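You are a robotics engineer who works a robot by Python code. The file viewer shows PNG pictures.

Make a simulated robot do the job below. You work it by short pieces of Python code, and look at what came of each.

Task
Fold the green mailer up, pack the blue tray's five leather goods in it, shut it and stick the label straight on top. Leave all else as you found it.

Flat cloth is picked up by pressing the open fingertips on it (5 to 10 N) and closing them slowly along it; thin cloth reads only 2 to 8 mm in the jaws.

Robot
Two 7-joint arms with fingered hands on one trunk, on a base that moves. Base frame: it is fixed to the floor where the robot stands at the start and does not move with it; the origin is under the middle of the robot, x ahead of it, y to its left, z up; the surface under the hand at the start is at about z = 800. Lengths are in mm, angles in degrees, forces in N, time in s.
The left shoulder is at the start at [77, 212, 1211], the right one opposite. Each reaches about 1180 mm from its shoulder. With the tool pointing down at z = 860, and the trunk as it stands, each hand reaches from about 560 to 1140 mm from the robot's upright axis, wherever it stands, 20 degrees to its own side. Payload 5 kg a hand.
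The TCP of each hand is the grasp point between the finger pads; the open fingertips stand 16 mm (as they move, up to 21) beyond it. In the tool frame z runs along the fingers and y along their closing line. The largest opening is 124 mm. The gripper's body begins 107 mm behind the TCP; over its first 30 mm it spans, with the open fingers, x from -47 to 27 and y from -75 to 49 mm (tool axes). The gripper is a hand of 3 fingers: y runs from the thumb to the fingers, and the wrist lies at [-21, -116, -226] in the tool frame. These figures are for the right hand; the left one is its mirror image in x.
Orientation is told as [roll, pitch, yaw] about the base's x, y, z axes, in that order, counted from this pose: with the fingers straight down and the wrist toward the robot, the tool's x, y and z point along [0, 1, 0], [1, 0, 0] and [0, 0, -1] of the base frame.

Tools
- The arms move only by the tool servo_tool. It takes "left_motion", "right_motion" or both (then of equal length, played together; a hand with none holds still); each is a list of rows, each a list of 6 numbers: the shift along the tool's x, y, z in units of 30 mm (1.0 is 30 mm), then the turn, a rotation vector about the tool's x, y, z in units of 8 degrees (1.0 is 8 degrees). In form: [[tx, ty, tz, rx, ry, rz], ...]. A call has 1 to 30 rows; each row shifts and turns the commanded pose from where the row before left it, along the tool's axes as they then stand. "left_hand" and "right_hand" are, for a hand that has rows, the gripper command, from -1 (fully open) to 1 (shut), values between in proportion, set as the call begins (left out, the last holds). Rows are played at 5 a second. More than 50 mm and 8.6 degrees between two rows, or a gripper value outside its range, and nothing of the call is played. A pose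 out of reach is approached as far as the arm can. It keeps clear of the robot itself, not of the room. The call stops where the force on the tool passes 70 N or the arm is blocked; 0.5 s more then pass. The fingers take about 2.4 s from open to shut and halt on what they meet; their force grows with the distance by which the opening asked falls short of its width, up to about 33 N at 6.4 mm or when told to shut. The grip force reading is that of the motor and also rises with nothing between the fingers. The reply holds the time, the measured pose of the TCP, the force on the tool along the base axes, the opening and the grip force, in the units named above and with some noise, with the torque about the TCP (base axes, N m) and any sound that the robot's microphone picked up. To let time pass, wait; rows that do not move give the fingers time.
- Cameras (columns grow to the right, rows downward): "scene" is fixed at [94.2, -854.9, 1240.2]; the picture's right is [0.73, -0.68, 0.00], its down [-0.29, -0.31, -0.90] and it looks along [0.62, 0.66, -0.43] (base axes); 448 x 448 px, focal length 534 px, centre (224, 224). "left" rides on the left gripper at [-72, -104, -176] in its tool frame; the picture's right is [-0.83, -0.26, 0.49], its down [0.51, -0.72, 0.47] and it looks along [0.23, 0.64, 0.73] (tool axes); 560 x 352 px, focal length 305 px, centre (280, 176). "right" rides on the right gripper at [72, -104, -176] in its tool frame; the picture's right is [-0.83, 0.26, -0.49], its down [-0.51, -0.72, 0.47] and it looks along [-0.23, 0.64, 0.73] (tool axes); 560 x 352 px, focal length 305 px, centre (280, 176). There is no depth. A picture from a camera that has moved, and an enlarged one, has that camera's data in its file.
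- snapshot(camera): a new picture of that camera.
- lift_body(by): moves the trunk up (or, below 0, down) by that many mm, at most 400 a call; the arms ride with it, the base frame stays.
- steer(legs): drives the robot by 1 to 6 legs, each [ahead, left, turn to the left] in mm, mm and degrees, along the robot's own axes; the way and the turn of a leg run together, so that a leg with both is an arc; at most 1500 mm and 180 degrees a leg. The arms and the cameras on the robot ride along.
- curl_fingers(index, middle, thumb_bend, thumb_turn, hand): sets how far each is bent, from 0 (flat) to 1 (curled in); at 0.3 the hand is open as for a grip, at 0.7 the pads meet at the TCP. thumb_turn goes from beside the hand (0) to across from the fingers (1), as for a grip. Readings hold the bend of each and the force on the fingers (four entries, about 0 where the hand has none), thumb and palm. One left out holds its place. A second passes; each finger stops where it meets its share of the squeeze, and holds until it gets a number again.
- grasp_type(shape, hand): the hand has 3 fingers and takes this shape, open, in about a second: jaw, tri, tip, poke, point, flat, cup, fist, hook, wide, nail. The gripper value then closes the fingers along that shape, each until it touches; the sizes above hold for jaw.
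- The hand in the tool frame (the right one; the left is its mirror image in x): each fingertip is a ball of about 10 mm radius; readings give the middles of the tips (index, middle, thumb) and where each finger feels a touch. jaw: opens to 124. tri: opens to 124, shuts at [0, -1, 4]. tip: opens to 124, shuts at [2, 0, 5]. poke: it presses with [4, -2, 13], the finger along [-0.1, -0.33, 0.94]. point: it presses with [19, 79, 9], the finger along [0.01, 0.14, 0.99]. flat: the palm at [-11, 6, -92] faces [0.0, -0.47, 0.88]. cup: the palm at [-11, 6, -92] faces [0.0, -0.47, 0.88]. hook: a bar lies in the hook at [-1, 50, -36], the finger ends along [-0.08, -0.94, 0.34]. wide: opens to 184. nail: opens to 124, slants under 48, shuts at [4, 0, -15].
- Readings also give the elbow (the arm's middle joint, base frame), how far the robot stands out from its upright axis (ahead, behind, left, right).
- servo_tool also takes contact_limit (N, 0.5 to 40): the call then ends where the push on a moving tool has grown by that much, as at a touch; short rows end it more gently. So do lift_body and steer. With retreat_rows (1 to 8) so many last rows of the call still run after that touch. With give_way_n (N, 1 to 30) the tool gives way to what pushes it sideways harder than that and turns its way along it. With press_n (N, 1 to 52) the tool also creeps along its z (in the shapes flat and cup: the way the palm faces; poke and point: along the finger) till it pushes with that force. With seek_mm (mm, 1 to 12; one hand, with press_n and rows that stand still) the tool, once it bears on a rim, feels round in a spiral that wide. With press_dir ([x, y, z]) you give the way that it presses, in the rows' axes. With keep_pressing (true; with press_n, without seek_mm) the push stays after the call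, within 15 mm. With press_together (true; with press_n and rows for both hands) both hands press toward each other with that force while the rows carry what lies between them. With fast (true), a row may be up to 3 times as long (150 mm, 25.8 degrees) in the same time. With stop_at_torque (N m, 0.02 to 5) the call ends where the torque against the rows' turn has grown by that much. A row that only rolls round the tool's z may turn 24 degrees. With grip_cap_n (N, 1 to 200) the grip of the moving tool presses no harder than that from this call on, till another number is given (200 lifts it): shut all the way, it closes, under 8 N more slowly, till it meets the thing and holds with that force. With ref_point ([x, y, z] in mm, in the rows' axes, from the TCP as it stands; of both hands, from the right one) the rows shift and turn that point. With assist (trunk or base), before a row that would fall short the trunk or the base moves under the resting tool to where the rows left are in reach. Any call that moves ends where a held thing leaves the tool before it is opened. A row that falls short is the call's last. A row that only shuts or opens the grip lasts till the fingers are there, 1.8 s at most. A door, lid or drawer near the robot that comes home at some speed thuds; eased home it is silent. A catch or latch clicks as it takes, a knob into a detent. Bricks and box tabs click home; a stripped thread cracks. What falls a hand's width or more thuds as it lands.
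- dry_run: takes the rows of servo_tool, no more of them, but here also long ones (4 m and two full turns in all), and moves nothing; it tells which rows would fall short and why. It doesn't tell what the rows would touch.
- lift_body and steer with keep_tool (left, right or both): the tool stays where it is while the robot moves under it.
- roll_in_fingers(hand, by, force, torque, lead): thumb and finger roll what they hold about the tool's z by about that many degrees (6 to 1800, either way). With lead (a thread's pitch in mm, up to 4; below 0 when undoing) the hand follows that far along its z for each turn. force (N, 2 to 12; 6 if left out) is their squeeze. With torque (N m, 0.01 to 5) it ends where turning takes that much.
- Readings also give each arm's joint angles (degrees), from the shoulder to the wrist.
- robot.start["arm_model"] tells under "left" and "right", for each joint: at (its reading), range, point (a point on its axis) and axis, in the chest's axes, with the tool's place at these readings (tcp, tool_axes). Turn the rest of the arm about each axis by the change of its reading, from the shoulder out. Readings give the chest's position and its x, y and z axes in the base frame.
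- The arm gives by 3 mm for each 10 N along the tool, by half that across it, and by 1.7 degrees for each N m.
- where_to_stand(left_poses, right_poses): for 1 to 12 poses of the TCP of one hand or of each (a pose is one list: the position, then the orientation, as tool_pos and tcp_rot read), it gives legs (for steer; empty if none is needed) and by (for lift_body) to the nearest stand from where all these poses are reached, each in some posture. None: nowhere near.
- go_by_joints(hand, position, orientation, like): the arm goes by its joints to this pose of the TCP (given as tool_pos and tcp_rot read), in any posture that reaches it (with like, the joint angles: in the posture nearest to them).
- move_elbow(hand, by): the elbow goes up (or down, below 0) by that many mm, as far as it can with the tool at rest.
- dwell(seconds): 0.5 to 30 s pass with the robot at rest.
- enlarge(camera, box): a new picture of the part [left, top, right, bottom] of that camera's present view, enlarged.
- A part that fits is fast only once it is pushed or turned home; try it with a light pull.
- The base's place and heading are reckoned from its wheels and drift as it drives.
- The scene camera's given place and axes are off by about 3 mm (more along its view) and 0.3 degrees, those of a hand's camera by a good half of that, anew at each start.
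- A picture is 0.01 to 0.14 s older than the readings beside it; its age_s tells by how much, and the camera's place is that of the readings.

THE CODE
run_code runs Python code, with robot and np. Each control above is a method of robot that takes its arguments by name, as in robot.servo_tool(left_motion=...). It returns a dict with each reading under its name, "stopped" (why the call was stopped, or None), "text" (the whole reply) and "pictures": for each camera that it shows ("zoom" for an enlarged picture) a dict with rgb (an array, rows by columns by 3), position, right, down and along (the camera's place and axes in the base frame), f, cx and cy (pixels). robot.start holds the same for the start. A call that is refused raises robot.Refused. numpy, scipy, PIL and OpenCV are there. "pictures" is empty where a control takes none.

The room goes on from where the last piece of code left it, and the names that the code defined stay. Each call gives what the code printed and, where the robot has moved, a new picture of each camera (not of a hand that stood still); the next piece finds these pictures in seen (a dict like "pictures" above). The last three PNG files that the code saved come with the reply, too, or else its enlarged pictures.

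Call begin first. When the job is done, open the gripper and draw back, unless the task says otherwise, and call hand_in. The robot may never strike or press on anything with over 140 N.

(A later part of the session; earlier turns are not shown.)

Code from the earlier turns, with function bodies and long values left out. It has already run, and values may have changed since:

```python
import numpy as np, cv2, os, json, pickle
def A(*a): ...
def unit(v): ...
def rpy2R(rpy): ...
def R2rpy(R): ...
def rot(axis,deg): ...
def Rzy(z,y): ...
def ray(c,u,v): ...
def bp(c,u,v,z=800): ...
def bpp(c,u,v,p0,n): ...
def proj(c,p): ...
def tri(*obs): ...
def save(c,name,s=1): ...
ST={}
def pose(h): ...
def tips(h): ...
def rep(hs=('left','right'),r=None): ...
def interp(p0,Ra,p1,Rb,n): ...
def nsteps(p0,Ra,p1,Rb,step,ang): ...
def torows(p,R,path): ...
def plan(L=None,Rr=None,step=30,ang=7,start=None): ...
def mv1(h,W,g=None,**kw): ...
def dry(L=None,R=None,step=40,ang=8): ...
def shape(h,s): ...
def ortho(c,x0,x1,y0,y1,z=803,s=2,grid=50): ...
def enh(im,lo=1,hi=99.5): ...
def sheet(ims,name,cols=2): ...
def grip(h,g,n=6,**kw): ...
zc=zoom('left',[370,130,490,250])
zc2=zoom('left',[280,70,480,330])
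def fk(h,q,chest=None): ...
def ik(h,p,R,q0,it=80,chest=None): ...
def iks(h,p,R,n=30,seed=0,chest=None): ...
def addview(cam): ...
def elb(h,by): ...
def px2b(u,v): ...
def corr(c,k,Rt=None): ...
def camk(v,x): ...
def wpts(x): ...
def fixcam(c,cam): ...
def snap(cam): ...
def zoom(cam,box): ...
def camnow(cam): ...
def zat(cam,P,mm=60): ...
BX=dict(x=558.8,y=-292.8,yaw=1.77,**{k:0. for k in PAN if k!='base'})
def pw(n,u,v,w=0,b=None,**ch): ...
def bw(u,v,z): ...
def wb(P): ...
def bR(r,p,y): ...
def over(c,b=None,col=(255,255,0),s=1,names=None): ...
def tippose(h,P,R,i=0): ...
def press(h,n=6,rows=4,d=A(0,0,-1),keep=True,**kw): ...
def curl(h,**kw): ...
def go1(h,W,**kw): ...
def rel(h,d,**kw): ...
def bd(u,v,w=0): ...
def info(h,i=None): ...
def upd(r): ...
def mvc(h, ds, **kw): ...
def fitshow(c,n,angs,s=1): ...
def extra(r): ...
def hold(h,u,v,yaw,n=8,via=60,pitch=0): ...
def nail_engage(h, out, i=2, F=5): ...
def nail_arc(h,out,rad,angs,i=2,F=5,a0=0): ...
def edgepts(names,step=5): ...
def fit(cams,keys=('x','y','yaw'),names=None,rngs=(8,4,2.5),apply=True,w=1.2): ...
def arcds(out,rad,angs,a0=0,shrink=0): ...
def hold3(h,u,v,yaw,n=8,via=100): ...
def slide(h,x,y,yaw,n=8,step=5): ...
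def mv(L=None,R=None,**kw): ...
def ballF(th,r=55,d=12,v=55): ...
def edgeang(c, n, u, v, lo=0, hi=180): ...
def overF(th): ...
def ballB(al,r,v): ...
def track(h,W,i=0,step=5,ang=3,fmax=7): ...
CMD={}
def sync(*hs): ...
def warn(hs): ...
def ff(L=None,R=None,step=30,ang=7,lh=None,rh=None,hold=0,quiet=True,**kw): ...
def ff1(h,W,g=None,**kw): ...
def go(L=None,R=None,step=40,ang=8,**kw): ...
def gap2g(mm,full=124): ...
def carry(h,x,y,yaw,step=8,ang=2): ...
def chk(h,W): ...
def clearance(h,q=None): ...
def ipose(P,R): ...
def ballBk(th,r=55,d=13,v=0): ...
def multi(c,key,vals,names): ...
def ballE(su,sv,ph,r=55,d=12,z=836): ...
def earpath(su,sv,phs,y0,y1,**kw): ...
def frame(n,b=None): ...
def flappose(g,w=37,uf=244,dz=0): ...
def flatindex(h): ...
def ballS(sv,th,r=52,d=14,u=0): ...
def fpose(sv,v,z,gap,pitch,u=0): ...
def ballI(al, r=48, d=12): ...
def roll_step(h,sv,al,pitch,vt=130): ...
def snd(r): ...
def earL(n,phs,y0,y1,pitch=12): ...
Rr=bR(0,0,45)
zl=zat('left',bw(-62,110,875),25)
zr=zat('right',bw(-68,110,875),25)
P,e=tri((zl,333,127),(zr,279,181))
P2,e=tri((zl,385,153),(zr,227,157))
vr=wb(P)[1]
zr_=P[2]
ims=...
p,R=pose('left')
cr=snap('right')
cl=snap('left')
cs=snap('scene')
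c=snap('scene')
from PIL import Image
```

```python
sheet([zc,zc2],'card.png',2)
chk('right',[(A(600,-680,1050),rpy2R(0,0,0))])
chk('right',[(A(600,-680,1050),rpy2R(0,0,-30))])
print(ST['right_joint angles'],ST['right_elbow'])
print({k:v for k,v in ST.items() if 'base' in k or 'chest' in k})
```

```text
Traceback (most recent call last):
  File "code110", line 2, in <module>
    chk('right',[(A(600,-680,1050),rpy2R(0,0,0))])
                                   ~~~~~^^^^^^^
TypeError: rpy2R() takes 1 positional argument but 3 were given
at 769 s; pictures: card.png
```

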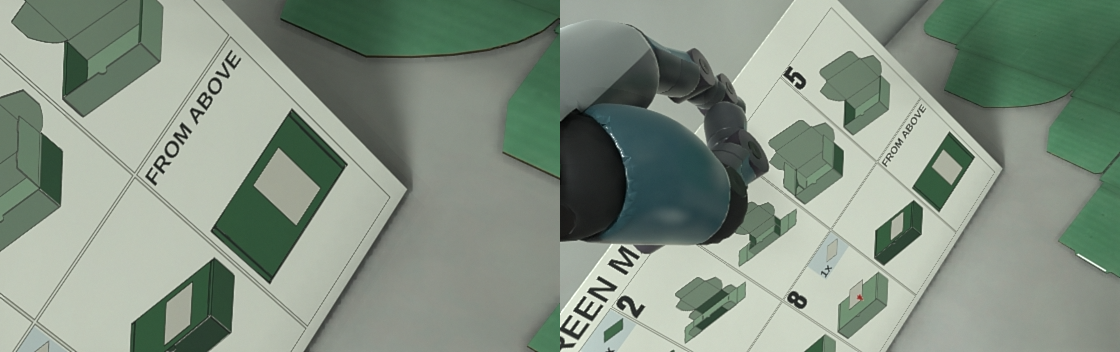

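```python
RP=lambda r,p,y: rpy2R([r,p,y])
for yw in (0,-30,30):
    chk('right',[(A(600,-680,1050),RP(0,0,yw))])
print(ST['right_joint angles'],ST['right_elbow'])
print({k:v for k,v in ST.items() if 'base' in k or 'chest' in k})
print(np.round(RP(0,0,0),2))
# camera direction for right hand in base frame
for yw in (0,-30,30,60,90):
    R=RP(0,0,yw); print(yw,R@A(72,-104,-176),R@A(-0.23,0.64,0.73))
```

```text
True [ 167   78 -136  107   81  -55   30] elbow [  66 -848 1283] {}
True [ 166   74 -137  111   66  -69   69] elbow [  93 -837 1309] {}
True [ 167   77 -138   98  110  -51  -18] elbow [  77 -844 1292] {}
[168.8, 65.1, -143.4, 114.4, 115.0, -56.7, -27.5] [132.0, -814.2, 1358.9]
{'chest position': [-45.6, -171.9, 1221.2], 'chest axes': [[0.8724, -0.0075, -0.4886], [0.0087, 1.0, 0.0002], [0.4886, -0.0045, 0.8725]]}
[[ 0.  1.  0.]
 [ 1.  0.  0.]
 [ 0.  0. -1.]]
0 [-104.   72.  176.] [ 0.6 -0.2 -0.7]
-30 [-54.1 114.4 176. ] [ 0.4 -0.5 -0.7]
30 [-126.1   10.4  176. ] [ 0.7  0.1 -0.7]
60 [-114.4  -54.1  176. ] [ 0.5  0.4 -0.7]
90 [ -72. -104.  176.] [ 0.2  0.6 -0.7]
at 769 s; pictures: none, as the robot has not moved
```

```python
r=go(R=[(A(560,-620,1030),RP(0,0,30)),(A(600,-760,1000),RP(0,0,0))])
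c1=snap('right'); save(c1,'t1.png',2)
print(ST['right_joint angles'],ST['right_elbow'])
```

```text
right p [ 596.9 -757.7 1000.2] rpy [ 0.1  0.1 -0.2] F [-0.5  0.5  1.4] gap 117.6 ff [0.1, 0.0, 0.0, 0.0, 0.0, 0.0]
[151.7, 83.7, -122.9, 100.1, 82.0, -53.1, 18.8] [46.8, -856.2, 1233.8]
at 775 s; pictures: scene, right, t1.png
```

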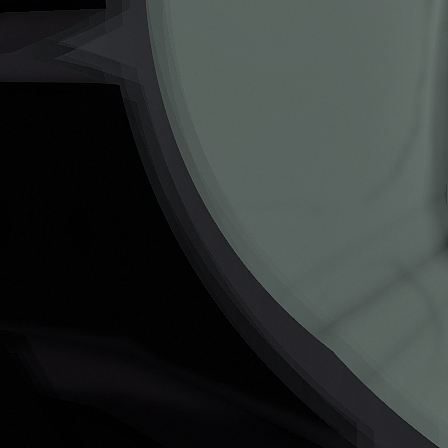

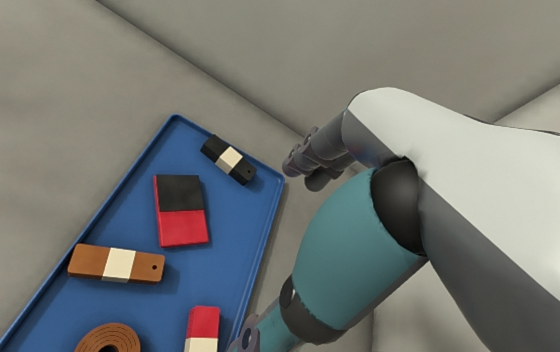

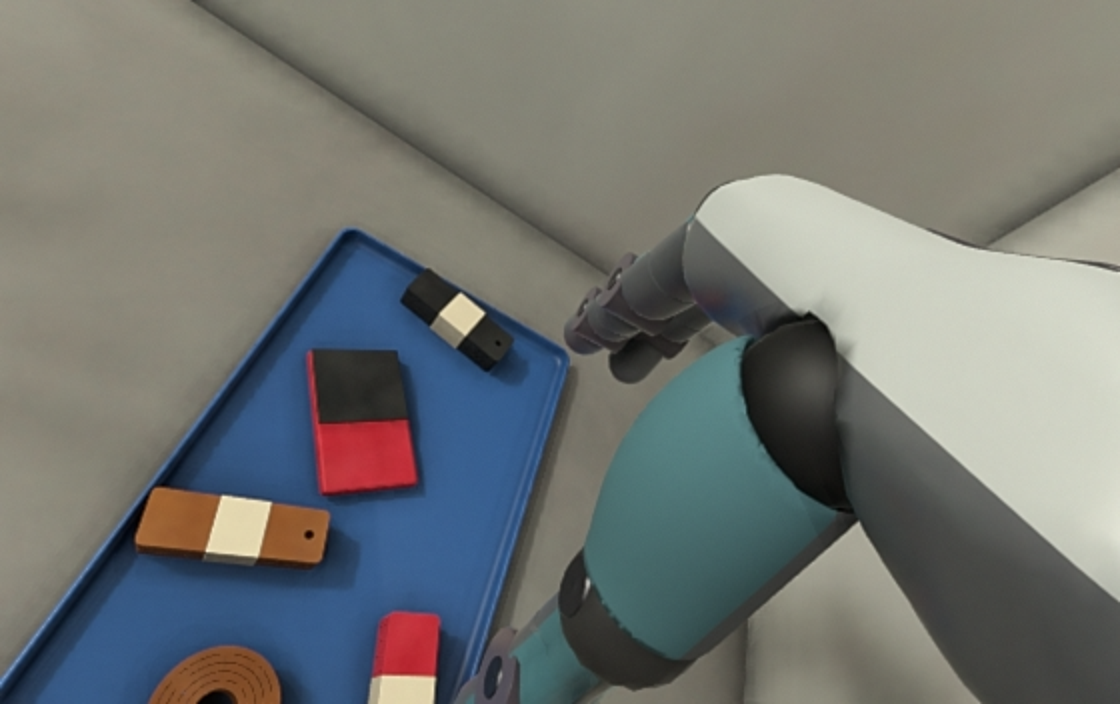

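```python
chk('right',[(A(500,-780,1000),RP(0,0,0))])
r=go(R=[(A(500,-780,1000),RP(0,0,0))])
c2=snap('right'); save(c2,'t2.png',2)
chk('right',[(A(700,-800,960),RP(0,0,0))])
r=go(R=[(A(690,-790,970),RP(0,0,0))])
c3=snap('right'); save(c3,'t3.png',2)
print(ST['right_joint angles'],ST['right_elbow'])
```

```text
True [ 155   98 -120  110   79  -61   14] elbow [ -51 -862 1172] {'card2': 56}
right p [ 501.3 -780.1 1000.1] rpy [-0.3 -0.2  0.3] F [-0.7  0.2 -0.5] gap 117.6 ff [0.0, 0.0, 0.0, 0.1, 0.0, 0.0]
True [ 141   71 -123   79   94  -43    8] elbow [ 147 -827 1260] {}
right p [ 688.9 -791.1  969.7] rpy [ 0.2  0.  -0.1] F [-0.5  0.6 -1.2] gap 117.6 ff [0.0, 0.0, 0.0, 0.0, 0.0, 0.1]
[140.6, 72.6, -119.0, 82.5, 91.2, -45.4, 10.4] [136.5, -832.4, 1252.1]
at 782 s; pictures: scene, right, t2.png, t3.png
```

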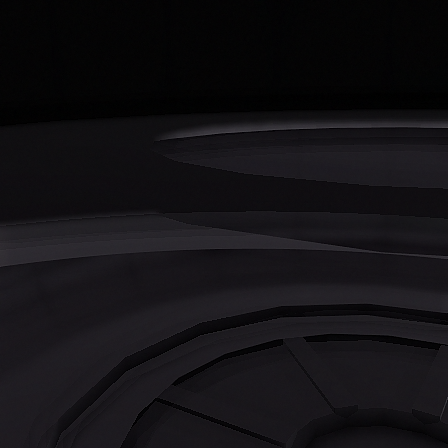

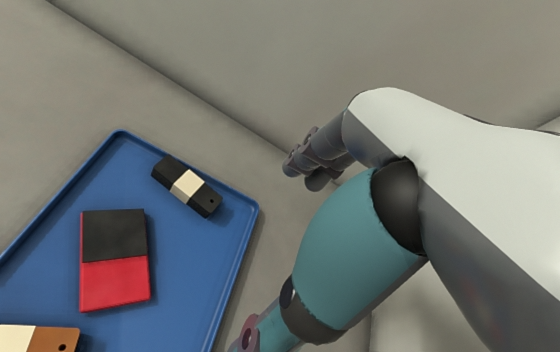

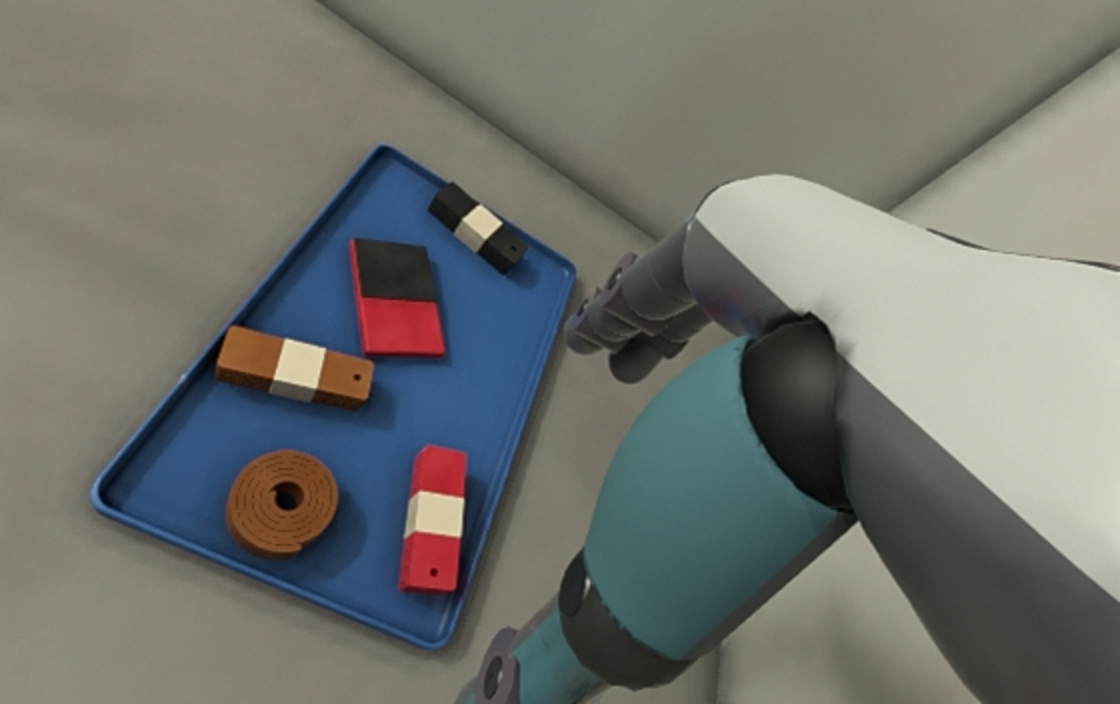

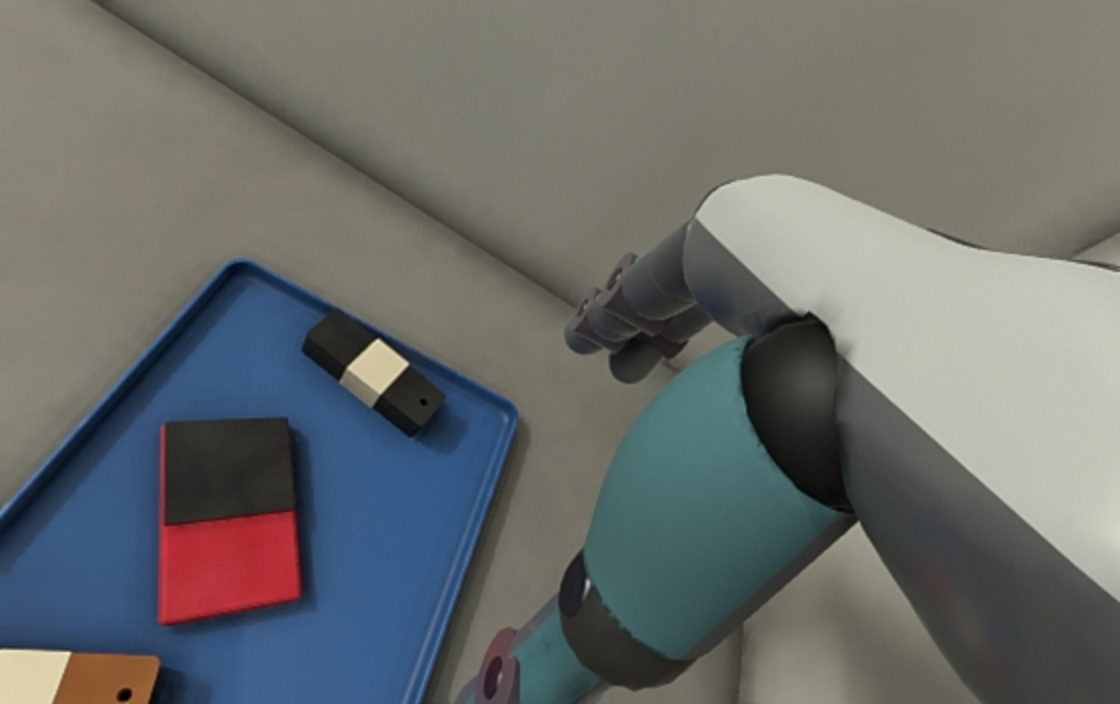

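```python
def T2(*o): return tri(*[(c,(u+.5)/2-.5+0,(v+.5)/2-.5) for c,u,v in o])
print('black hole',T2((c1,498,343),(c2,513,248),(c3,423,402)))
print('brown hole',T2((c1,309,535),(c2,357,378),(c3,124,694)))
print('wallet mid right',T2((c1,408,420),(c2,437,302),(c3,295,512)))
print('wallet top right',T2((c1,397,350),(c2,426,246),(c3,288,418)))
print('wallet bot right',T2((c1,417,484),(c2,444,352),(c3,300,597)))
print('red band',T2((c1,435,676),(c2,465,497)))
print('belt',T2((c1,217,712),(c2,288,496)))
o=ortho(c2,460,840,-840,-590,z=828,s=3,grid=20)
print(type(o))
Image.fromarray(o if isinstance(o,np.ndarray) else np.array(o)).save('o.png')
```

```text
black hole (array([ 776.7, -748.4,  825. ]), [1.5, 1.1, 0.5])
brown hole (array([ 598.8, -698.8,  823.3]), [1.7, 0.8, 0.9])
wallet mid right (array([ 690.6, -717.7,  816.9]), [1.1, 1.0, 0.2])
wallet top right (array([ 733.1, -689.1,  816.9]), [1.2, 1.2, 0.1])
wallet bot right (array([ 656.7, -740.5,  813.8]), [2.0, 1.6, 0.7])
red band (array([ 560.9, -792.5,  825.2]), [0.7, 0.7])
belt (array([ 513.5, -702.5,  827.2]), [1.4, 1.4])
<class 'numpy.ndarray'>
at 782 s; pictures: o.png
```

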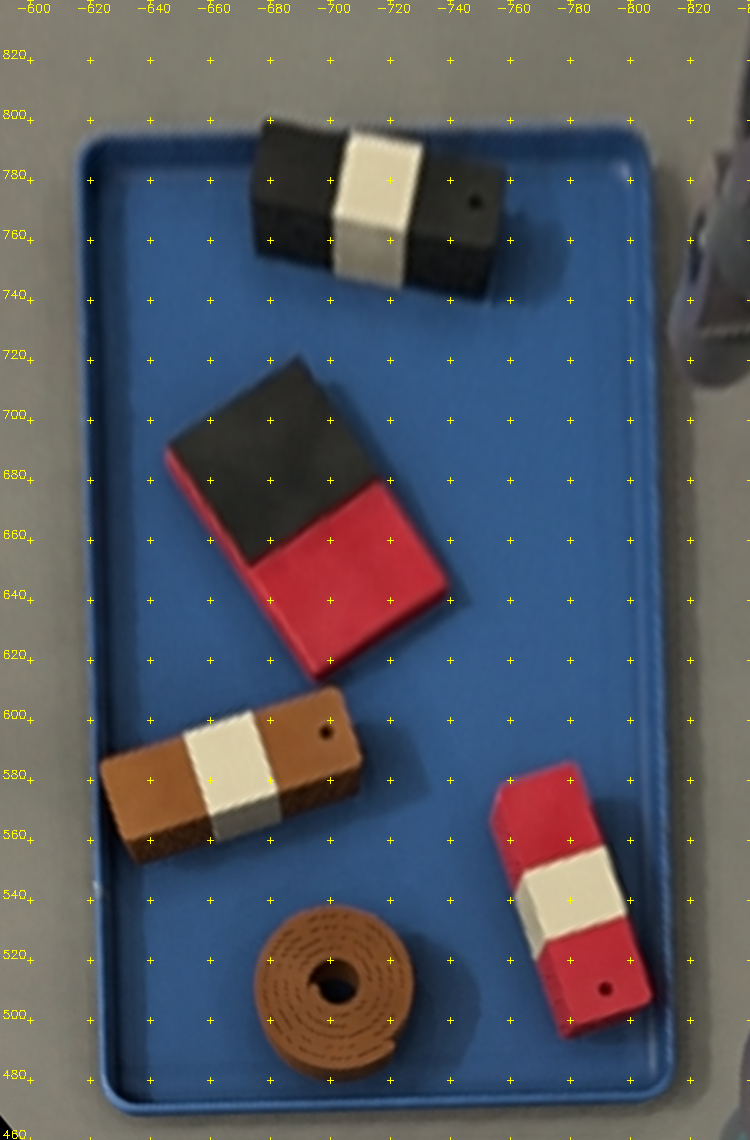

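```python
ims=[ortho(c3,740,820,-780,-660,z=825,s=4,grid=10),ortho(c3,610,750,-760,-630,z=816,s=3,grid=10),ortho(c1,550,630,-730,-610,z=824.5,s=4,grid=10),ortho(c2,470,600,-830,-660,z=825.5,s=3,grid=10)]
sheet(ims,'o.png',2)
```

```text
at 782 s; pictures: o.png
```

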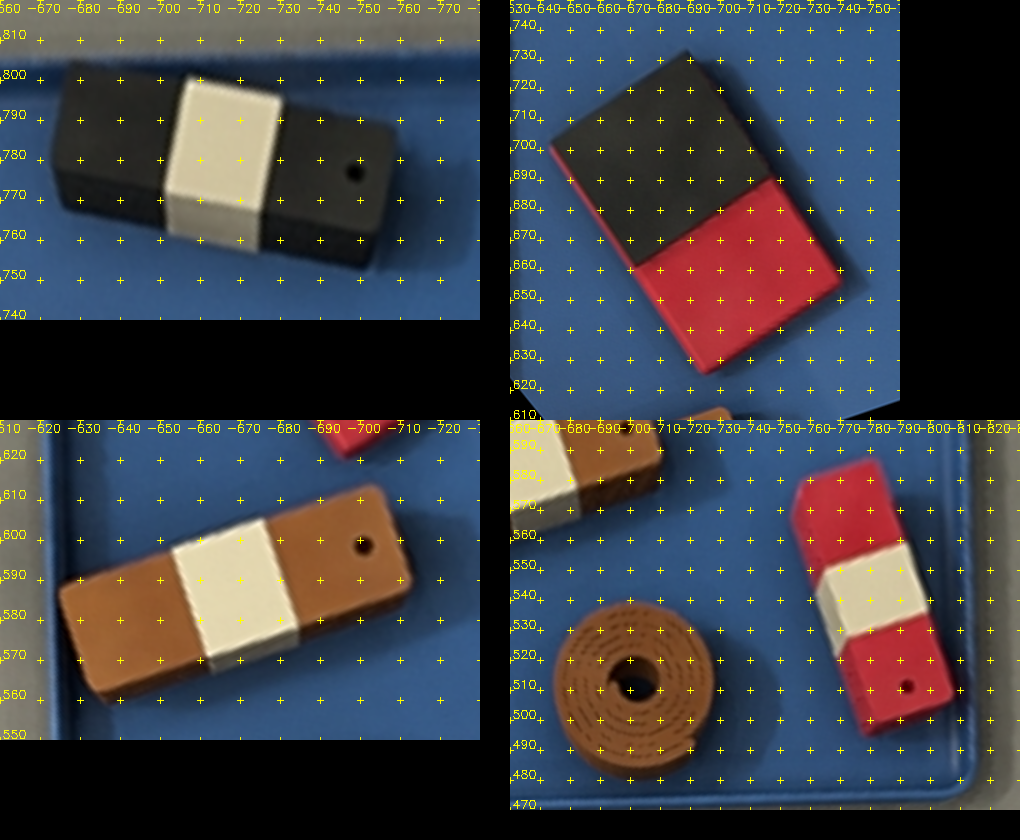

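```python
print('rim far-left',T2((c1,350,230),(c2,384,146),(c3,239,261)))
print('rim far-right',T2((c1,568,358),(c2,574,269),(c3,516,412)))
GD=dict(black=(783.5,-715.5,825,-11.3,28),wallet=(679,-692,816,123.9,53),brown=(587,-668.5,824.5,18.4,28),belt=(512,-701.5,827,90,54),red=(542.5,-781.5,825.5,105.8,28))
for k,(x,y,z,yw,w) in GD.items():
    for y2 in {yw,yw-180} if yw>60 else [yw]:
        print(k,y2); chk('right',[(A(x,y,930),RP(0,0,y2)),(A(x,y,815),RP(0,0,y2))])
for yw in (0,90,-90):
    print('box',yw); chk('right',[(bw(0,-30,960),bR(0,0,yw)),(bw(0,-30,815),bR(0,0,yw))])
ims=[ortho(c3,740,840,-830,-600,z=815,s=4,grid=10),ortho(c2,460,600,-840,-600,z=815,s=4,grid=10)]
sheet(ims,'o.png',1)
```

```text
rim far-left (array([ 806.1, -616.2,  814.7]), [1.4, 0.8, 0.8])
rim far-right (array([ 811.8, -807.7,  811.7]), [1.9, 1.1, 1.0])
black -11.3
True [ 136   58 -122   76   81  -42   36] elbow [ 241 -777 1265] {}
True [ 126   55 -124   72   77  -33   41] elbow [ 265 -763 1222] {}
wallet -56.099999999999994
True [ 140   61 -124   96   60  -75   98] elbow [ 213 -793 1276] {}
True [ 131   59 -126   93   54  -67  105] elbow [ 240 -781 1238] {}
wallet 123.9
True [ 122   46 -106   42  131 -105 -127] elbow [ 328 -705 1212] {}
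True [ 113   42 -106   36  131 -100 -133] elbow [ 343 -682 1153] {}
brown 18.4
True [ 141   82 -120  105   88  -44    5] elbow [  66 -855 1227] {}
True [ 132   78 -125  102   83  -30    8] elbow [  95 -848 1215] {}
belt 90
True [ 132   78 -112   88  130  -78  -89] elbow [  96 -847 1223] {}
True [ 123   75 -115   85  133  -68  -97] elbow [ 121 -840 1201] {'card2': 56}
belt -90
True [ 142   72 -123  114   63 -101  130] elbow [ 136 -832 1256] {}
True [ 132   69 -127  111   58  -91  137] elbow [ 167 -822 1230] {}
red 105.8
True [ 128   70 -109   68  132  -94 -111] elbow [ 161 -825 1224] {}
True [ 118   67 -112   64  134  -86 -119] elbow [ 184 -814 1189] {'card2': 51}
red -74.2
True [ 144   78 -124  108   55  -88  107] elbow [  91 -848 1241] {}
True [ 135   74 -129  105   51  -78  115] elbow [ 123 -839 1225] {}
box 0
True [ 140   53 -117  132   54  -66   83] elbow [ 266 -750 1302] {}
True [ 126   50 -122  128   35  -62   92] elbow [ 298 -734 1226] {}
box 90
True [ 132   55 -108  110  123  -54  -54] elbow [ 268 -758 1261] {}
True [ 121   52 -113  107  118  -45  -60] elbow [ 288 -744 1201] {}
box -90
True [ 135   32 -111  116   87 -109  164] elbow [ 380 -613 1308] {}
True [ 125   29 -117  112   76 -102  168] elbow [ 402 -593 1228] {}
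at 782 s; pictures: o.png
```

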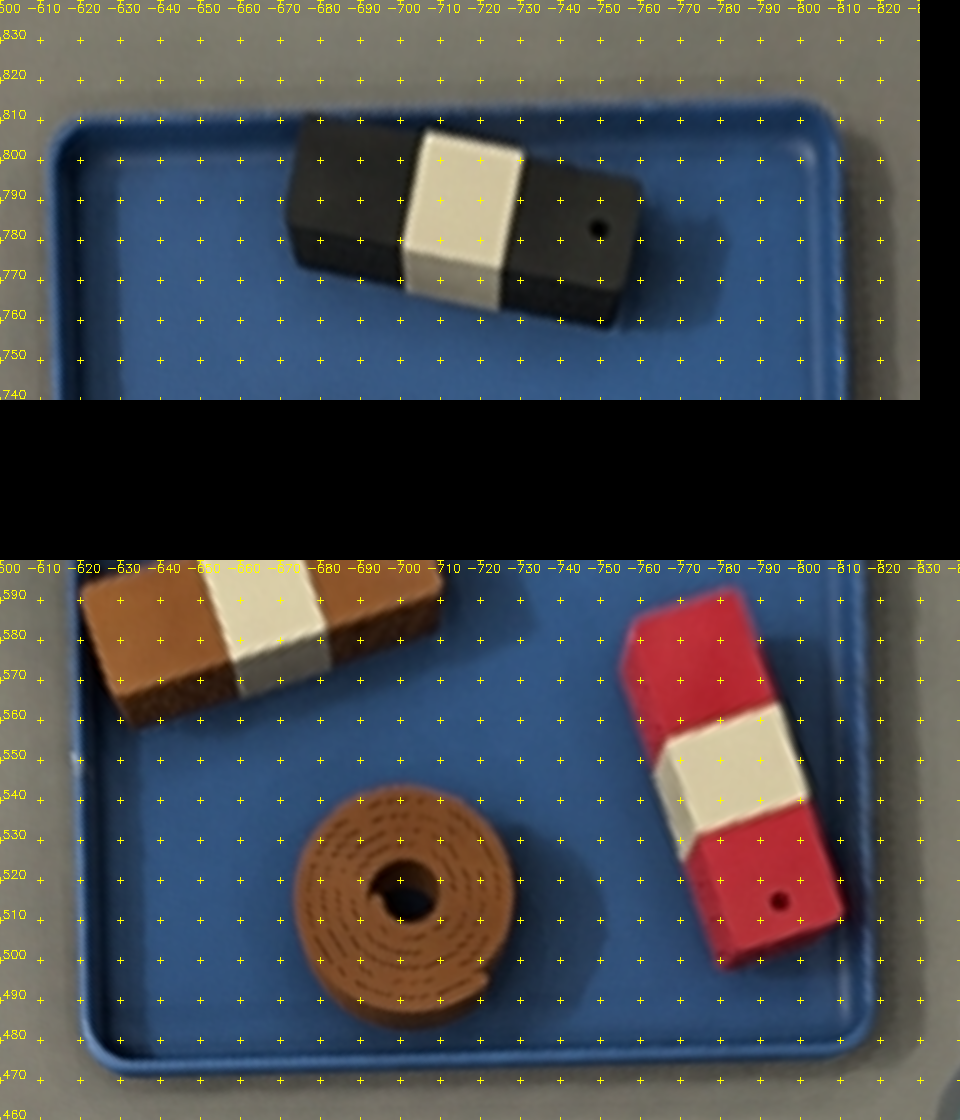

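```python
import cv2
from PIL import ImageDraw
def plane(c,O,e1,e2,r1,r2,s=4,grid=20):
    a=np.arange(r1[0],r1[1],1/s); b=np.arange(r2[0],r2[1],1/s)
    P=O+a[None,:,None]*e1+b[:,None,None]*e2
    d=P-np.array(c['position']); z=d@np.array(c['along'])
    u=c['cx']+c['f']*(d@np.array(c['right']))/z; v=c['cy']+c['f']*(d@np.array(c['down']))/z
    im=cv2.remap(c['rgb'],(u-.5).astype(np.float32),(v-.5).astype(np.float32),cv2.INTER_CUBIC)
    I=Image.fromarray(im); D=ImageDraw.Draw(I)
    for x in range(int(np.ceil(r1[0]/grid))*grid,int(r1[1]),grid):
        D.text(((x-r1[0])*s,0),str(x),fill=(255,255,0))
        for y in range(int(np.ceil(r2[0]/grid))*grid,int(r2[1]),grid):
            X,Y=(x-r1[0])*s,(y-r2[0])*s; D.line([X-3,Y,X+3,Y],fill=(255,255,0)); D.line([X,Y-3,X,Y+3],fill=(255,255,0))
    for y in range(int(np.ceil(r2[0]/grid))*grid,int(r2[1]),grid): D.text((0,(y-r2[0])*s),str(y),fill=(255,255,0))
    return np.array(I)
p,R=pose('left')
print((tips('left')-p)@R)
Image.fromarray(plane(c,p,R[:,1],R[:,2],(-110,110),(-180,30))).save('o.png')
```

```text
[[ -8.5  31.5   3.9]
 [ 15.8  31.9   5.1]
 [  0.3 -32.8   3.9]]
at 782 s; pictures: o.png
```

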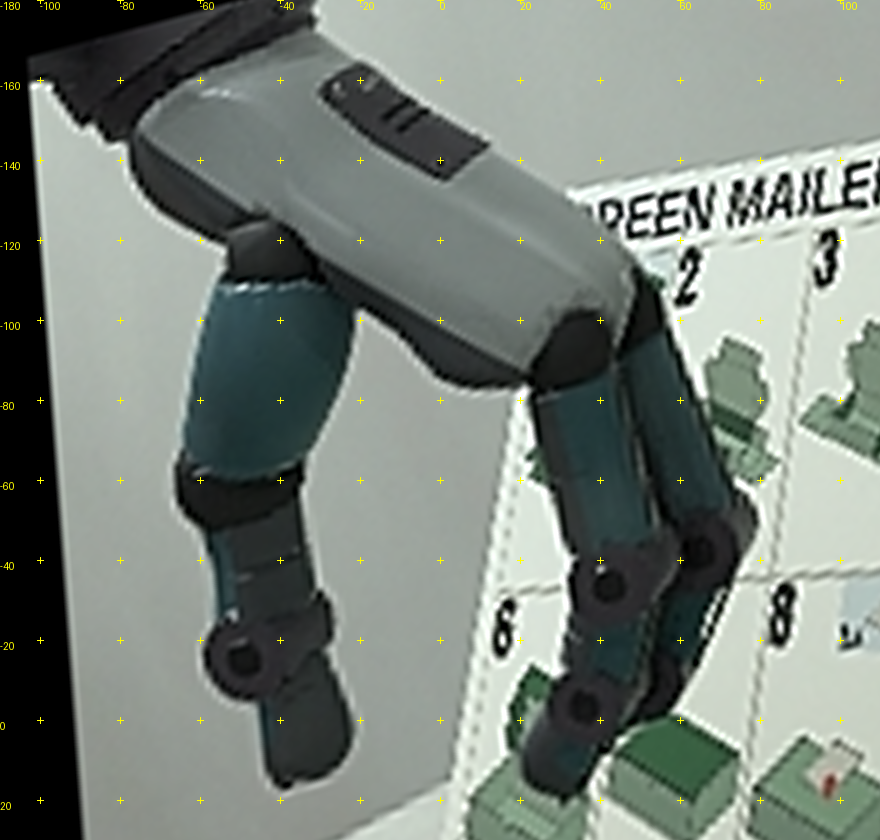

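```python
def above(x,y,yw,w,roll=-10,z=870,extra_gap=16,via=None):
    R=RP(roll,0,yw)
    W=(via or [])+[(A(x,y,z+50),R),(A(x,y,z),R)]
    sync('right'); ff(R=W,rh=gap2g(w+extra_gap),step=40,ang=8,hold=3); go(R=W[-1])
    return R
go(L=(A(455,-30,1020),pose('left')[1]))
x,y,zt,yw,w=GD['brown']
R=above(x,y,yw,w,z=850)
c=snap('right'); sheet([c,ortho(c,540,640,-740,-600,z=824.5,s=3.5,grid=10)],'o.png',2)
print(tips('right'))
```

```text
left p [ 455.9  -32.4 1020.7] rpy [  0.2  15.2 -49. ] F [ 1.1 -0.2  0.2] gap 44.2 ff [0.0, 0.1, 0.0, 0.0, 0.0, 0.1]
right p [ 587.  -668.8  849. ] rpy [-10.2   0.1  18.4] F [ 0.4 -0.6 -0.4] gap 44.8 ff [0.0, 0.0, 0.0, 0.0, 0.1, 0.0]
[[ 614.1 -651.9  841.8]
 [ 621.5 -673.8  847.2]
 [ 556.7 -679.3  845.9]]
at 790 s; pictures: scene, right, left, o.png
```

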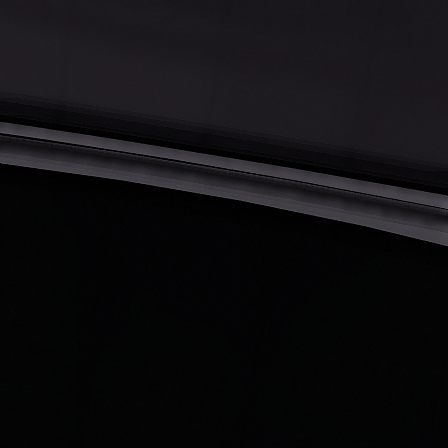

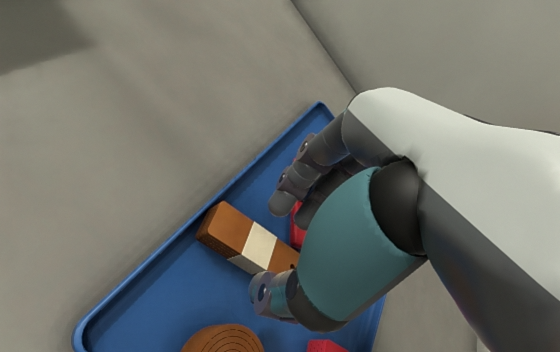

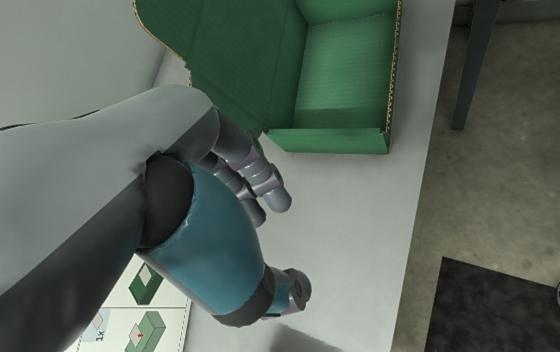

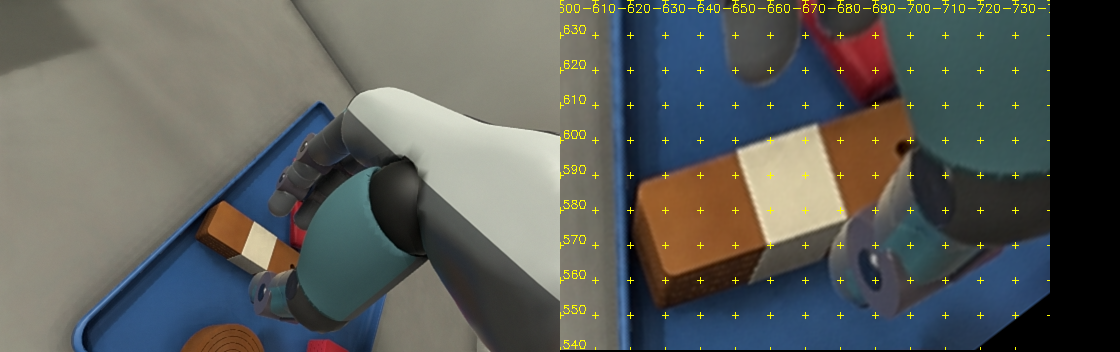

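```python
def take(x,y,z,R,cap=14,lift=60):
    go(R=(A(x,y,z+22),R))
    r=ff(R=(A(x,y,z),R),step=5,contact_limit=4,hold=1); print('stop',r['stopped']); rep(('right',))
    r=grip('right',1,n=8,grip_cap_n=cap); rep(('right',)); print(ST['right_grip force'] if 'right_grip force' in ST else [ (k,v) for k,v in ST.items() if 'grip' in k])
    sync('right'); p,R1=CMD['right']
    ff(R=[(p+A(0,0,15),R1)],step=8); ff(R=[(p+A(0,0,lift),R1)],step=20,hold=1); rep(('right',))
take(587.3,-666,821.5,R)
print(robot.dwell(seconds=1)['text'])
```

```text
right p [ 587.4 -665.4  843.4] rpy [-9.7  0.3 18.4] F [ 0.7  0.1 -0.2] gap 44.8 ff [0.1, 0.1, 0.0, 0.1, 0.1, 0.0]
stop None
right p [ 585.8 -667.   821.4] rpy [-9.7  0.3 18.4] F [-0.6  0.5  1.6] gap 44.8 ff [1.1, 0.0, 0.0, 0.0, 0.1, 0.0]
  >> left_mean force: [0.1, -0.17, 0.02] | right_mean force: [0.39, 0.13, 1.26] | right_touch: [[8.5, 14.1, 6.0], [-17.1, 14.2, 5.1], [0.0, -15.2, 3.7]]
right p [ 585.7 -667.1  821.5] rpy [-9.7  0.3 18.4] F [-0.1  0.3  0. ] gap 24.2 ff [8.7, 4.4, 0.1, 0.0, 12.4, 0.0]
[]
right p [ 586.4 -665.3  881.1] rpy [-9.7  0.3 18.4] F [-0.5 -0.2 -1. ] gap 23.8 ff [8.0, 4.4, 0.0, 0.1, 12.3, 0.0]
time_s: 798.2
left_tool_pos: [455.8, -32.3, 1020.7]
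left_tcp_rot: [0.2, 15.1, -49.0]
left_ft_force: [-0.3, -0.6, 0.5]
left_mean force: [0.05, -0.25, 0.06]
left_moment: [-0.04, -0.02, 0.0]
left_finger_gap: 44.2
left_finger_force: 0.1
left_shape: jaw
left_bend: [0.56, 0.56, 0.57, 1.0]
left_finger forces: [0.0, 0.0, 0.0, 0.0, 0.1, 0.1]
left_fingertips: [[-8.5, 31.5, 3.9], [15.8, 31.9, 5.1], [0.3, -32.8, 3.9]]
left_joint angles: [147.6, 55.9, -114.5, 128.2, 93.4, -59.8, 22.3]
left_elbow: [245.5, 412.3, 1336.1]
right_tool_pos: [586.8, -665.2, 881.1]
right_tcp_rot: [-9.7, 0.3, 18.4]
right_ft_force: [0.9, -0.2, -0.1]
right_mean force: [-0.05, -0.01, -0.46]
right_moment: [0.05, 0.0, -0.02]
right_finger_gap: 23.8
right_finger_force: 13.4
right_shape: jaw
right_bend: [0.63, 0.63, 0.62, 1.0]
right_finger forces: [7.9, 4.5, 0.0, 0.0, 12.5, 0.0]
right_fingertips: [[8.9, 21.3, 5.0], [-16.1, 19.9, 5.5], [-0.6, -23.4, 2.6]]
right_touch: [[9.2, 13.8, 5.1], [-16.2, 14.2, 5.6], [-0.3, -14.6, 3.3]]
right_joint angles: [132.5, 80.4, -117.4, 108.8, 67.2, -41.8, 17.1]
right_elbow: [74.6, -852.6, 1218.7]
trunk travel left (down, up): [-403.0, 161.0]
robot x, y, heading: [-105.9, -174.6, -0.4]
stands out: [771.0, 269.0, 676.0, 759.0]
chest position: [-45.4, -172.1, 1221.3]
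chest axes: [[0.8715, -0.0075, -0.4903], [0.0086, 1.0, 0.0], [0.4902, -0.0042, 0.8716]]
at 798 s; pictures: scene, right
```

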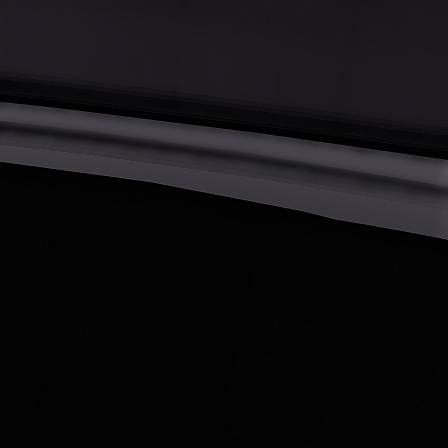

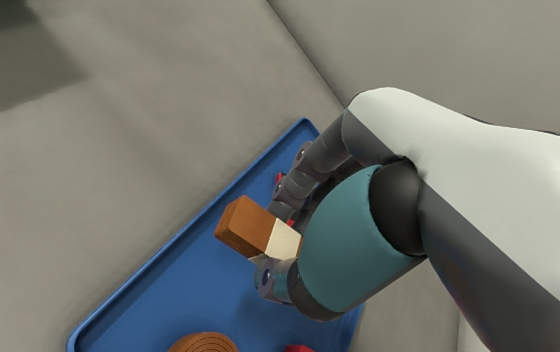

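```python
RB=bR(-10,0,90)
W=[(A(586,-665,930),R),(A(520,-570,930),RP(-10,0,70)),(bw(0,-180,930),RB),(bw(4,0,930),RB),(bw(4,30,915),RB)]
chk('right',W)
go(R=W)
print(ST['right_joint angles'],ST['right_elbow'])
c=snap('scene'); save(c,'s.png',2)
```

```text
True [ 136   82 -115  110   71  -46   14] elbow [  67 -854 1226] {}
True [ 135   82 -114  112  111  -49  -54] elbow [  65 -854 1224] {}
True [ 132   69 -112  109  123  -54  -74] elbow [ 166 -821 1242] {}
True [ 133   54 -114  116  113  -41  -51] elbow [ 271 -752 1272] {}
True [ 133   50 -116  117  110  -38  -47] elbow [ 293 -733 1273] {}
right p [ 519.2 -253.   915.1] rpy [-9.9  0.  95.6] F [-0.4  0.6 -0.6] gap 23.8 ff [8.2, 4.3, 0.0, 0.0, 12.5, 0.0]
[134.2, 49.9, -116.0, 116.6, 111.0, -37.7, -46.7] [294.5, -729.6, 1269.6]
at 803 s; pictures: scene, right, s.png
```

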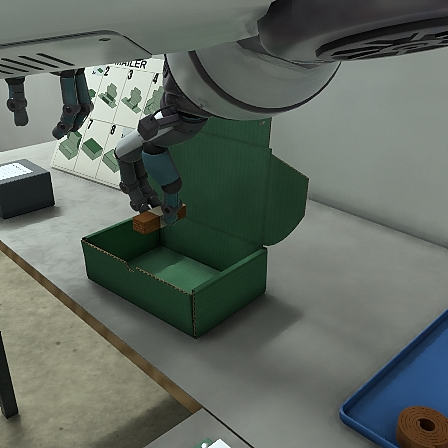

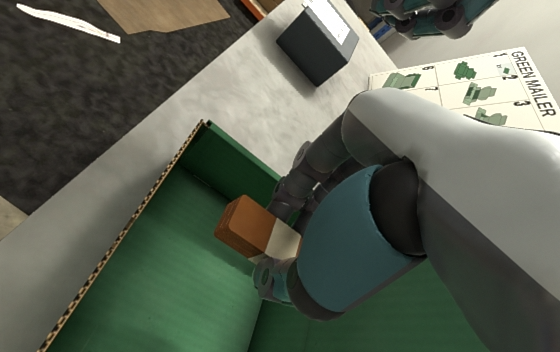

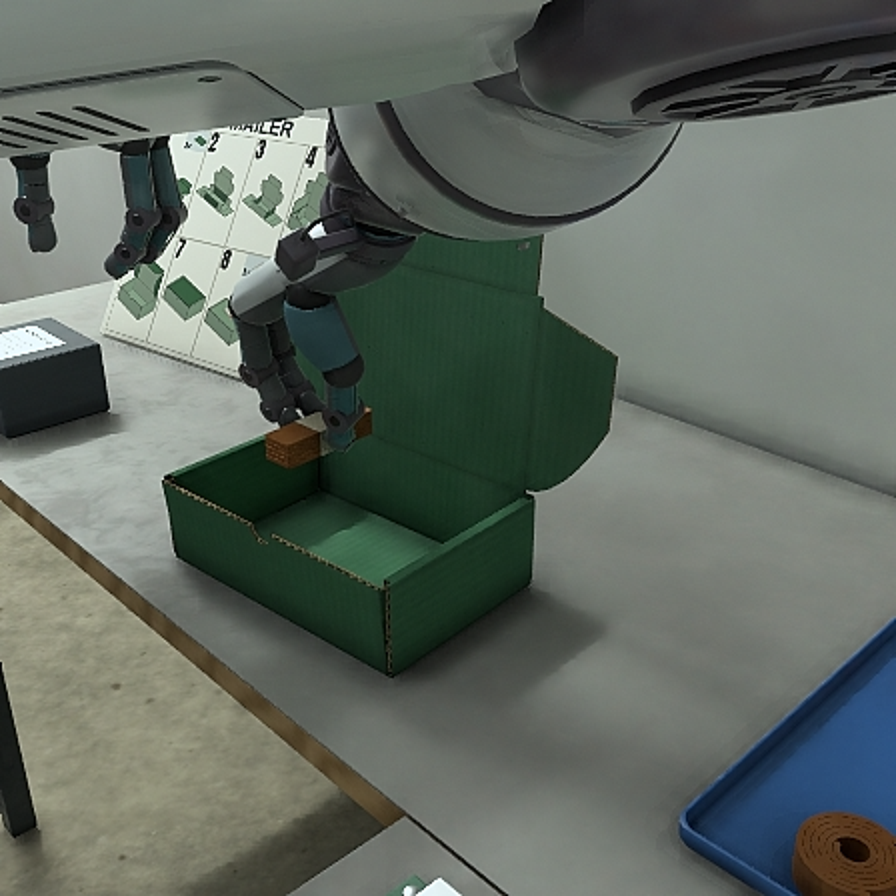

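```python
def setdown(u,v,z,R,w,up=930,og=10):
    r=ff(R=(bw(u,v,z-2),R),step=3,contact_limit=2,hold=1); print('stop',r['stopped']); rep(('right',))
    grip('right',gap2g(w+og),n=5); rep(('right',))
    sync('right'); p,R1=CMD['right']
    ff(R=[(p+A(0,0,28),R1)],step=10)
    ff(R=[(bw(u,v*0.7,up),R)],step=30,hold=1); rep(('right',))
r=go(R=[(bw(8,36,880),RB),(bw(8,38,832),RB)],step=20)
setdown(8,38,820.5,RB,28)
c=snap('scene'); save(c,'s.png',2)
```

```text
right p [ 522.4 -246.1  833.9] rpy [-10.2   0.   95.9] F [ 0.7 -0.2 -0.5] gap 23.8 ff [8.2, 4.2, 0.1, 0.1, 12.5, 0.1]
  >> stopped in row 6 (right hand): touch
stop stopped in row 6 (right hand): the force on the tool changed by as much as was asked; the commanded pose now lies on the row's line, as far along as the tool got
right p [ 521.8 -245.9  821.4] rpy [-10.2   0.   95.9] F [ 0.  -0.5 -0.1] gap 23.8 ff [8.6, 4.3, 0.0, 0.1, 12.6, 0.0]
STOPPED: stopped in row 6 (right hand): the force on the tool changed by as much as was asked; the commanded pose now lies on the row's line, as far along as the tool got
  >> left_mean force: [-0.07, 0.09, -0.08] | right_mean force: [-0.02, -0.35, 0.5] | right_touch: [[13.7, 29.3, 16.7], [-15.7, 72.3, -40.6], -]
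right p [ 522.  -246.   821.4] rpy [-10.2   0.   95.9] F [ 0.4 -0.2 -0.1] gap 38.9 ff [0.4, 0.7, 0.1, 0.0, 0.0, 0.1]
right p [ 521.6 -253.7  930.2] rpy [-10.2   0.2  95.9] F [-0.5 -0.2 -0.7] gap 39.3 ff [0.0, 0.0, 0.0, 0.0, 0.0, 0.0]
at 812 s; pictures: scene, right, s.png
```

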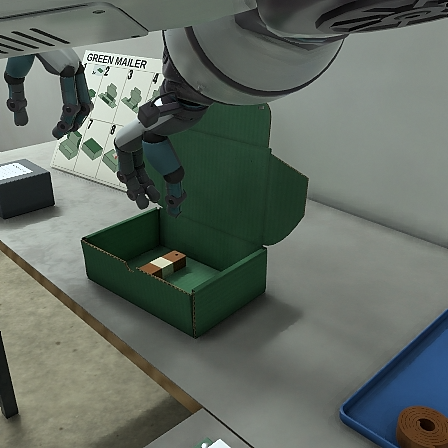

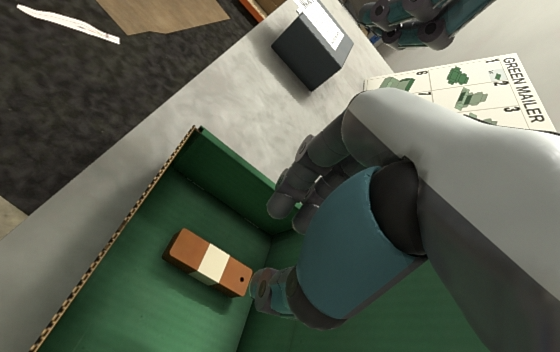

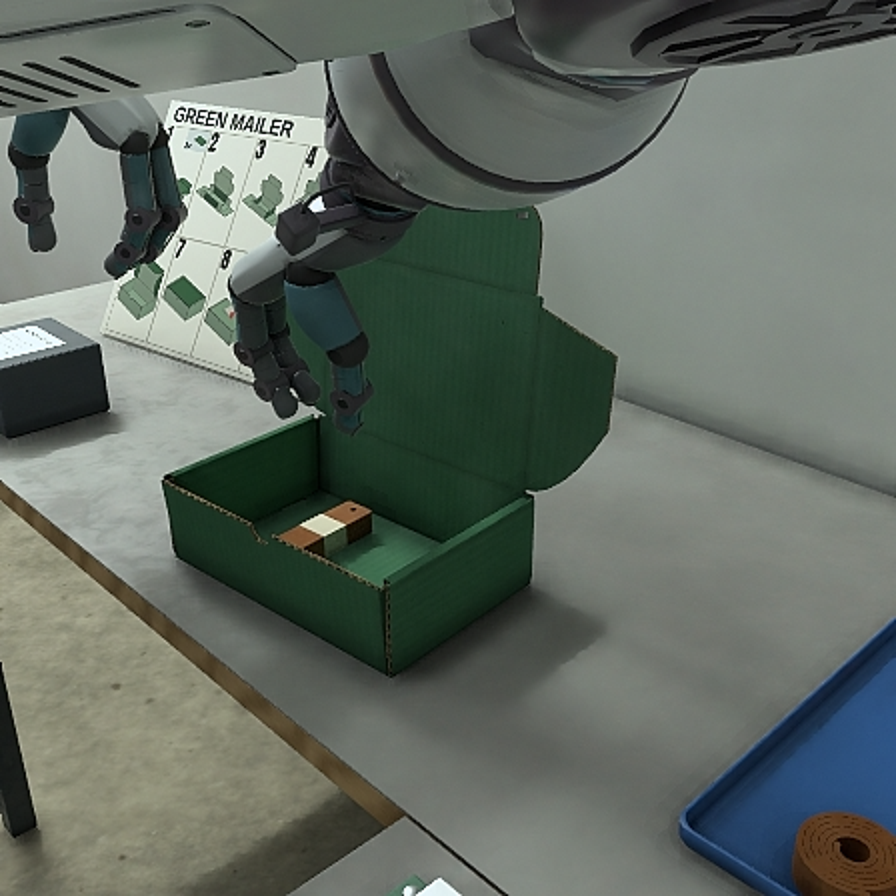

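```python
x,y,zt,yw,w=GD['red']
ax=A(np.cos(np.radians(15.8)),np.sin(np.radians(15.8)),0); cl=A(-ax[1],ax[0],0)
P=A(x,y,0)+10*ax+3*cl
R=above(P[0],P[1],yw,w,z=855,extra_gap=12,via=[(bw(0,-180,930),RB),(A(530,-620,930),RP(-10,0,100))])
c=snap('right'); sheet([c,ortho(c,490,600,-840,-720,z=825.5,s=3.5,grid=10)],'o.png',2)
print(tips('right')); print(ST['right_joint angles'],ST['right_elbow'],clearance('right'))
```

```text
right p [ 551.4 -776.3  856.5] rpy [ -9.9  -0.2 105.7] F [-0.3  0.7  0.1] gap 40.6 ff [0.0, 0.0, 0.0, 0.0, 0.0, 0.0]
[[ 535.2 -749.2  849.9]
 [ 558.5 -743.8  854.2]
 [ 560.7 -806.   852.4]]
[124.7, 71.5, -115.4, 70.1, 137.5, -79.7, -122.7] [150.1, -830.9, 1213.2] {'disp': 955.8839912904859, 'card': 807.3801414734886, 'table': 205.81669882924916, 'side': 200.33596260655133, 'card2': 49.308357276525655, 'tray': 174.89977324454966}
at 817 s; pictures: scene, right, o.png
```

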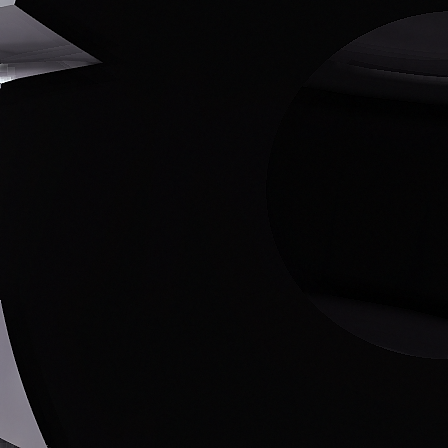

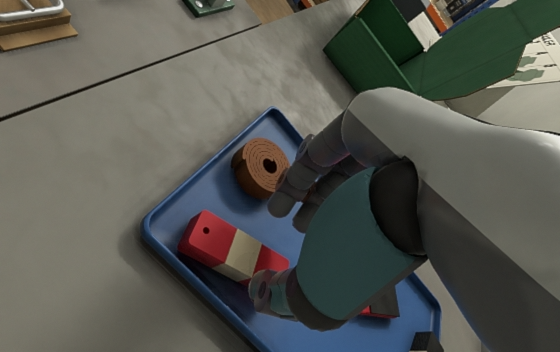

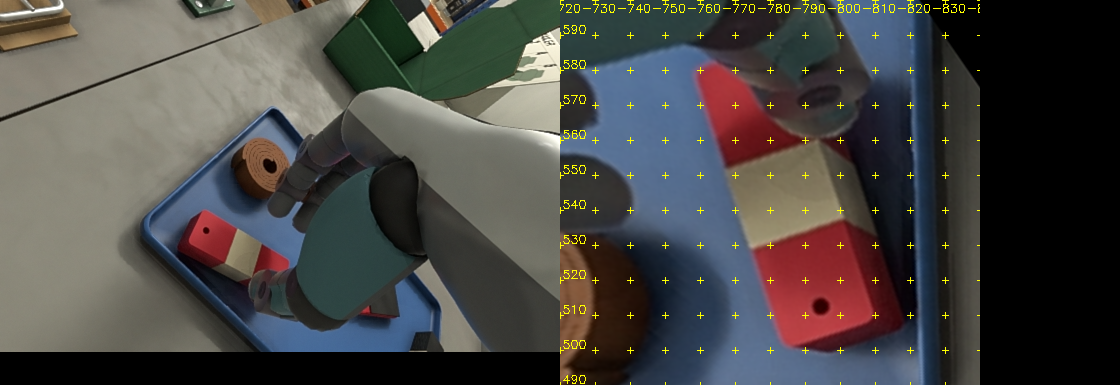

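```python
take(P[0]+0.5,P[1]-1,823.5,R)
W=[(A(550,-776,930),R),(A(520,-600,930),RP(-10,0,100)),(bw(8,-180,930),RB),(bw(12,-15,930),RB),(bw(14,-15,900),RB)]
go(R=W)
c=snap('right'); cs=snap('scene'); save(cs,'s.png',2)
def bview(c,z,s=3,r1=(-130,130),r2=(-100,100)):
    # view from above in box axes: right = -v, down = -u
    return plane(c,bw(0,0,z),-bd(0,1,0),-bd(1,0,0),r1,r2,s=s,grid=20)
sheet([bview(c,824)],'o.png',1)
```

```text
right p [ 550.8 -775.9  846.3] rpy [-10.   -0.1 106.2] F [0.  0.3 0.2] gap 40.6 ff [0.0, 0.0, 0.0, 0.0, 0.1, 0.0]
stop None
right p [ 551.  -776.9  825.4] rpy [-10.   -0.2 106.2] F [-0.2  0.7  0.5] gap 40.6 ff [0.0, 0.0, 0.0, 0.0, 0.5, 0.0]
  >> left_mean force: [-0.27, -0.01, 0.23] | right_mean force: [-0.11, 0.15, 0.09] | right_touch: [[8.4, 13.7, 4.8], [-16.3, 12.9, 5.8], [-1.0, -15.7, 4.4]]
right p [ 550.9 -777.1  825.3] rpy [-10.   -0.2 106.2] F [-0.6  0.2 -0.4] gap 23.2 ff [7.2, 5.2, 0.0, 0.1, 12.3, 0.1]
[]
right p [ 550.7 -775.   884.4] rpy [-10.   -0.1 106.2] F [-0.3  0.7  0.1] gap 23.1 ff [7.2, 5.0, 0.0, 0.1, 12.3, 0.0]
right p [ 532.1 -298.3  899. ] rpy [-9.7  0.  95.3] F [ 0.   0.8 -0.2] gap 23.5 ff [8.1, 5.7, 0.0, 0.0, 14.0, 0.0]
at 830 s; pictures: scene, right, s.png, o.png
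```

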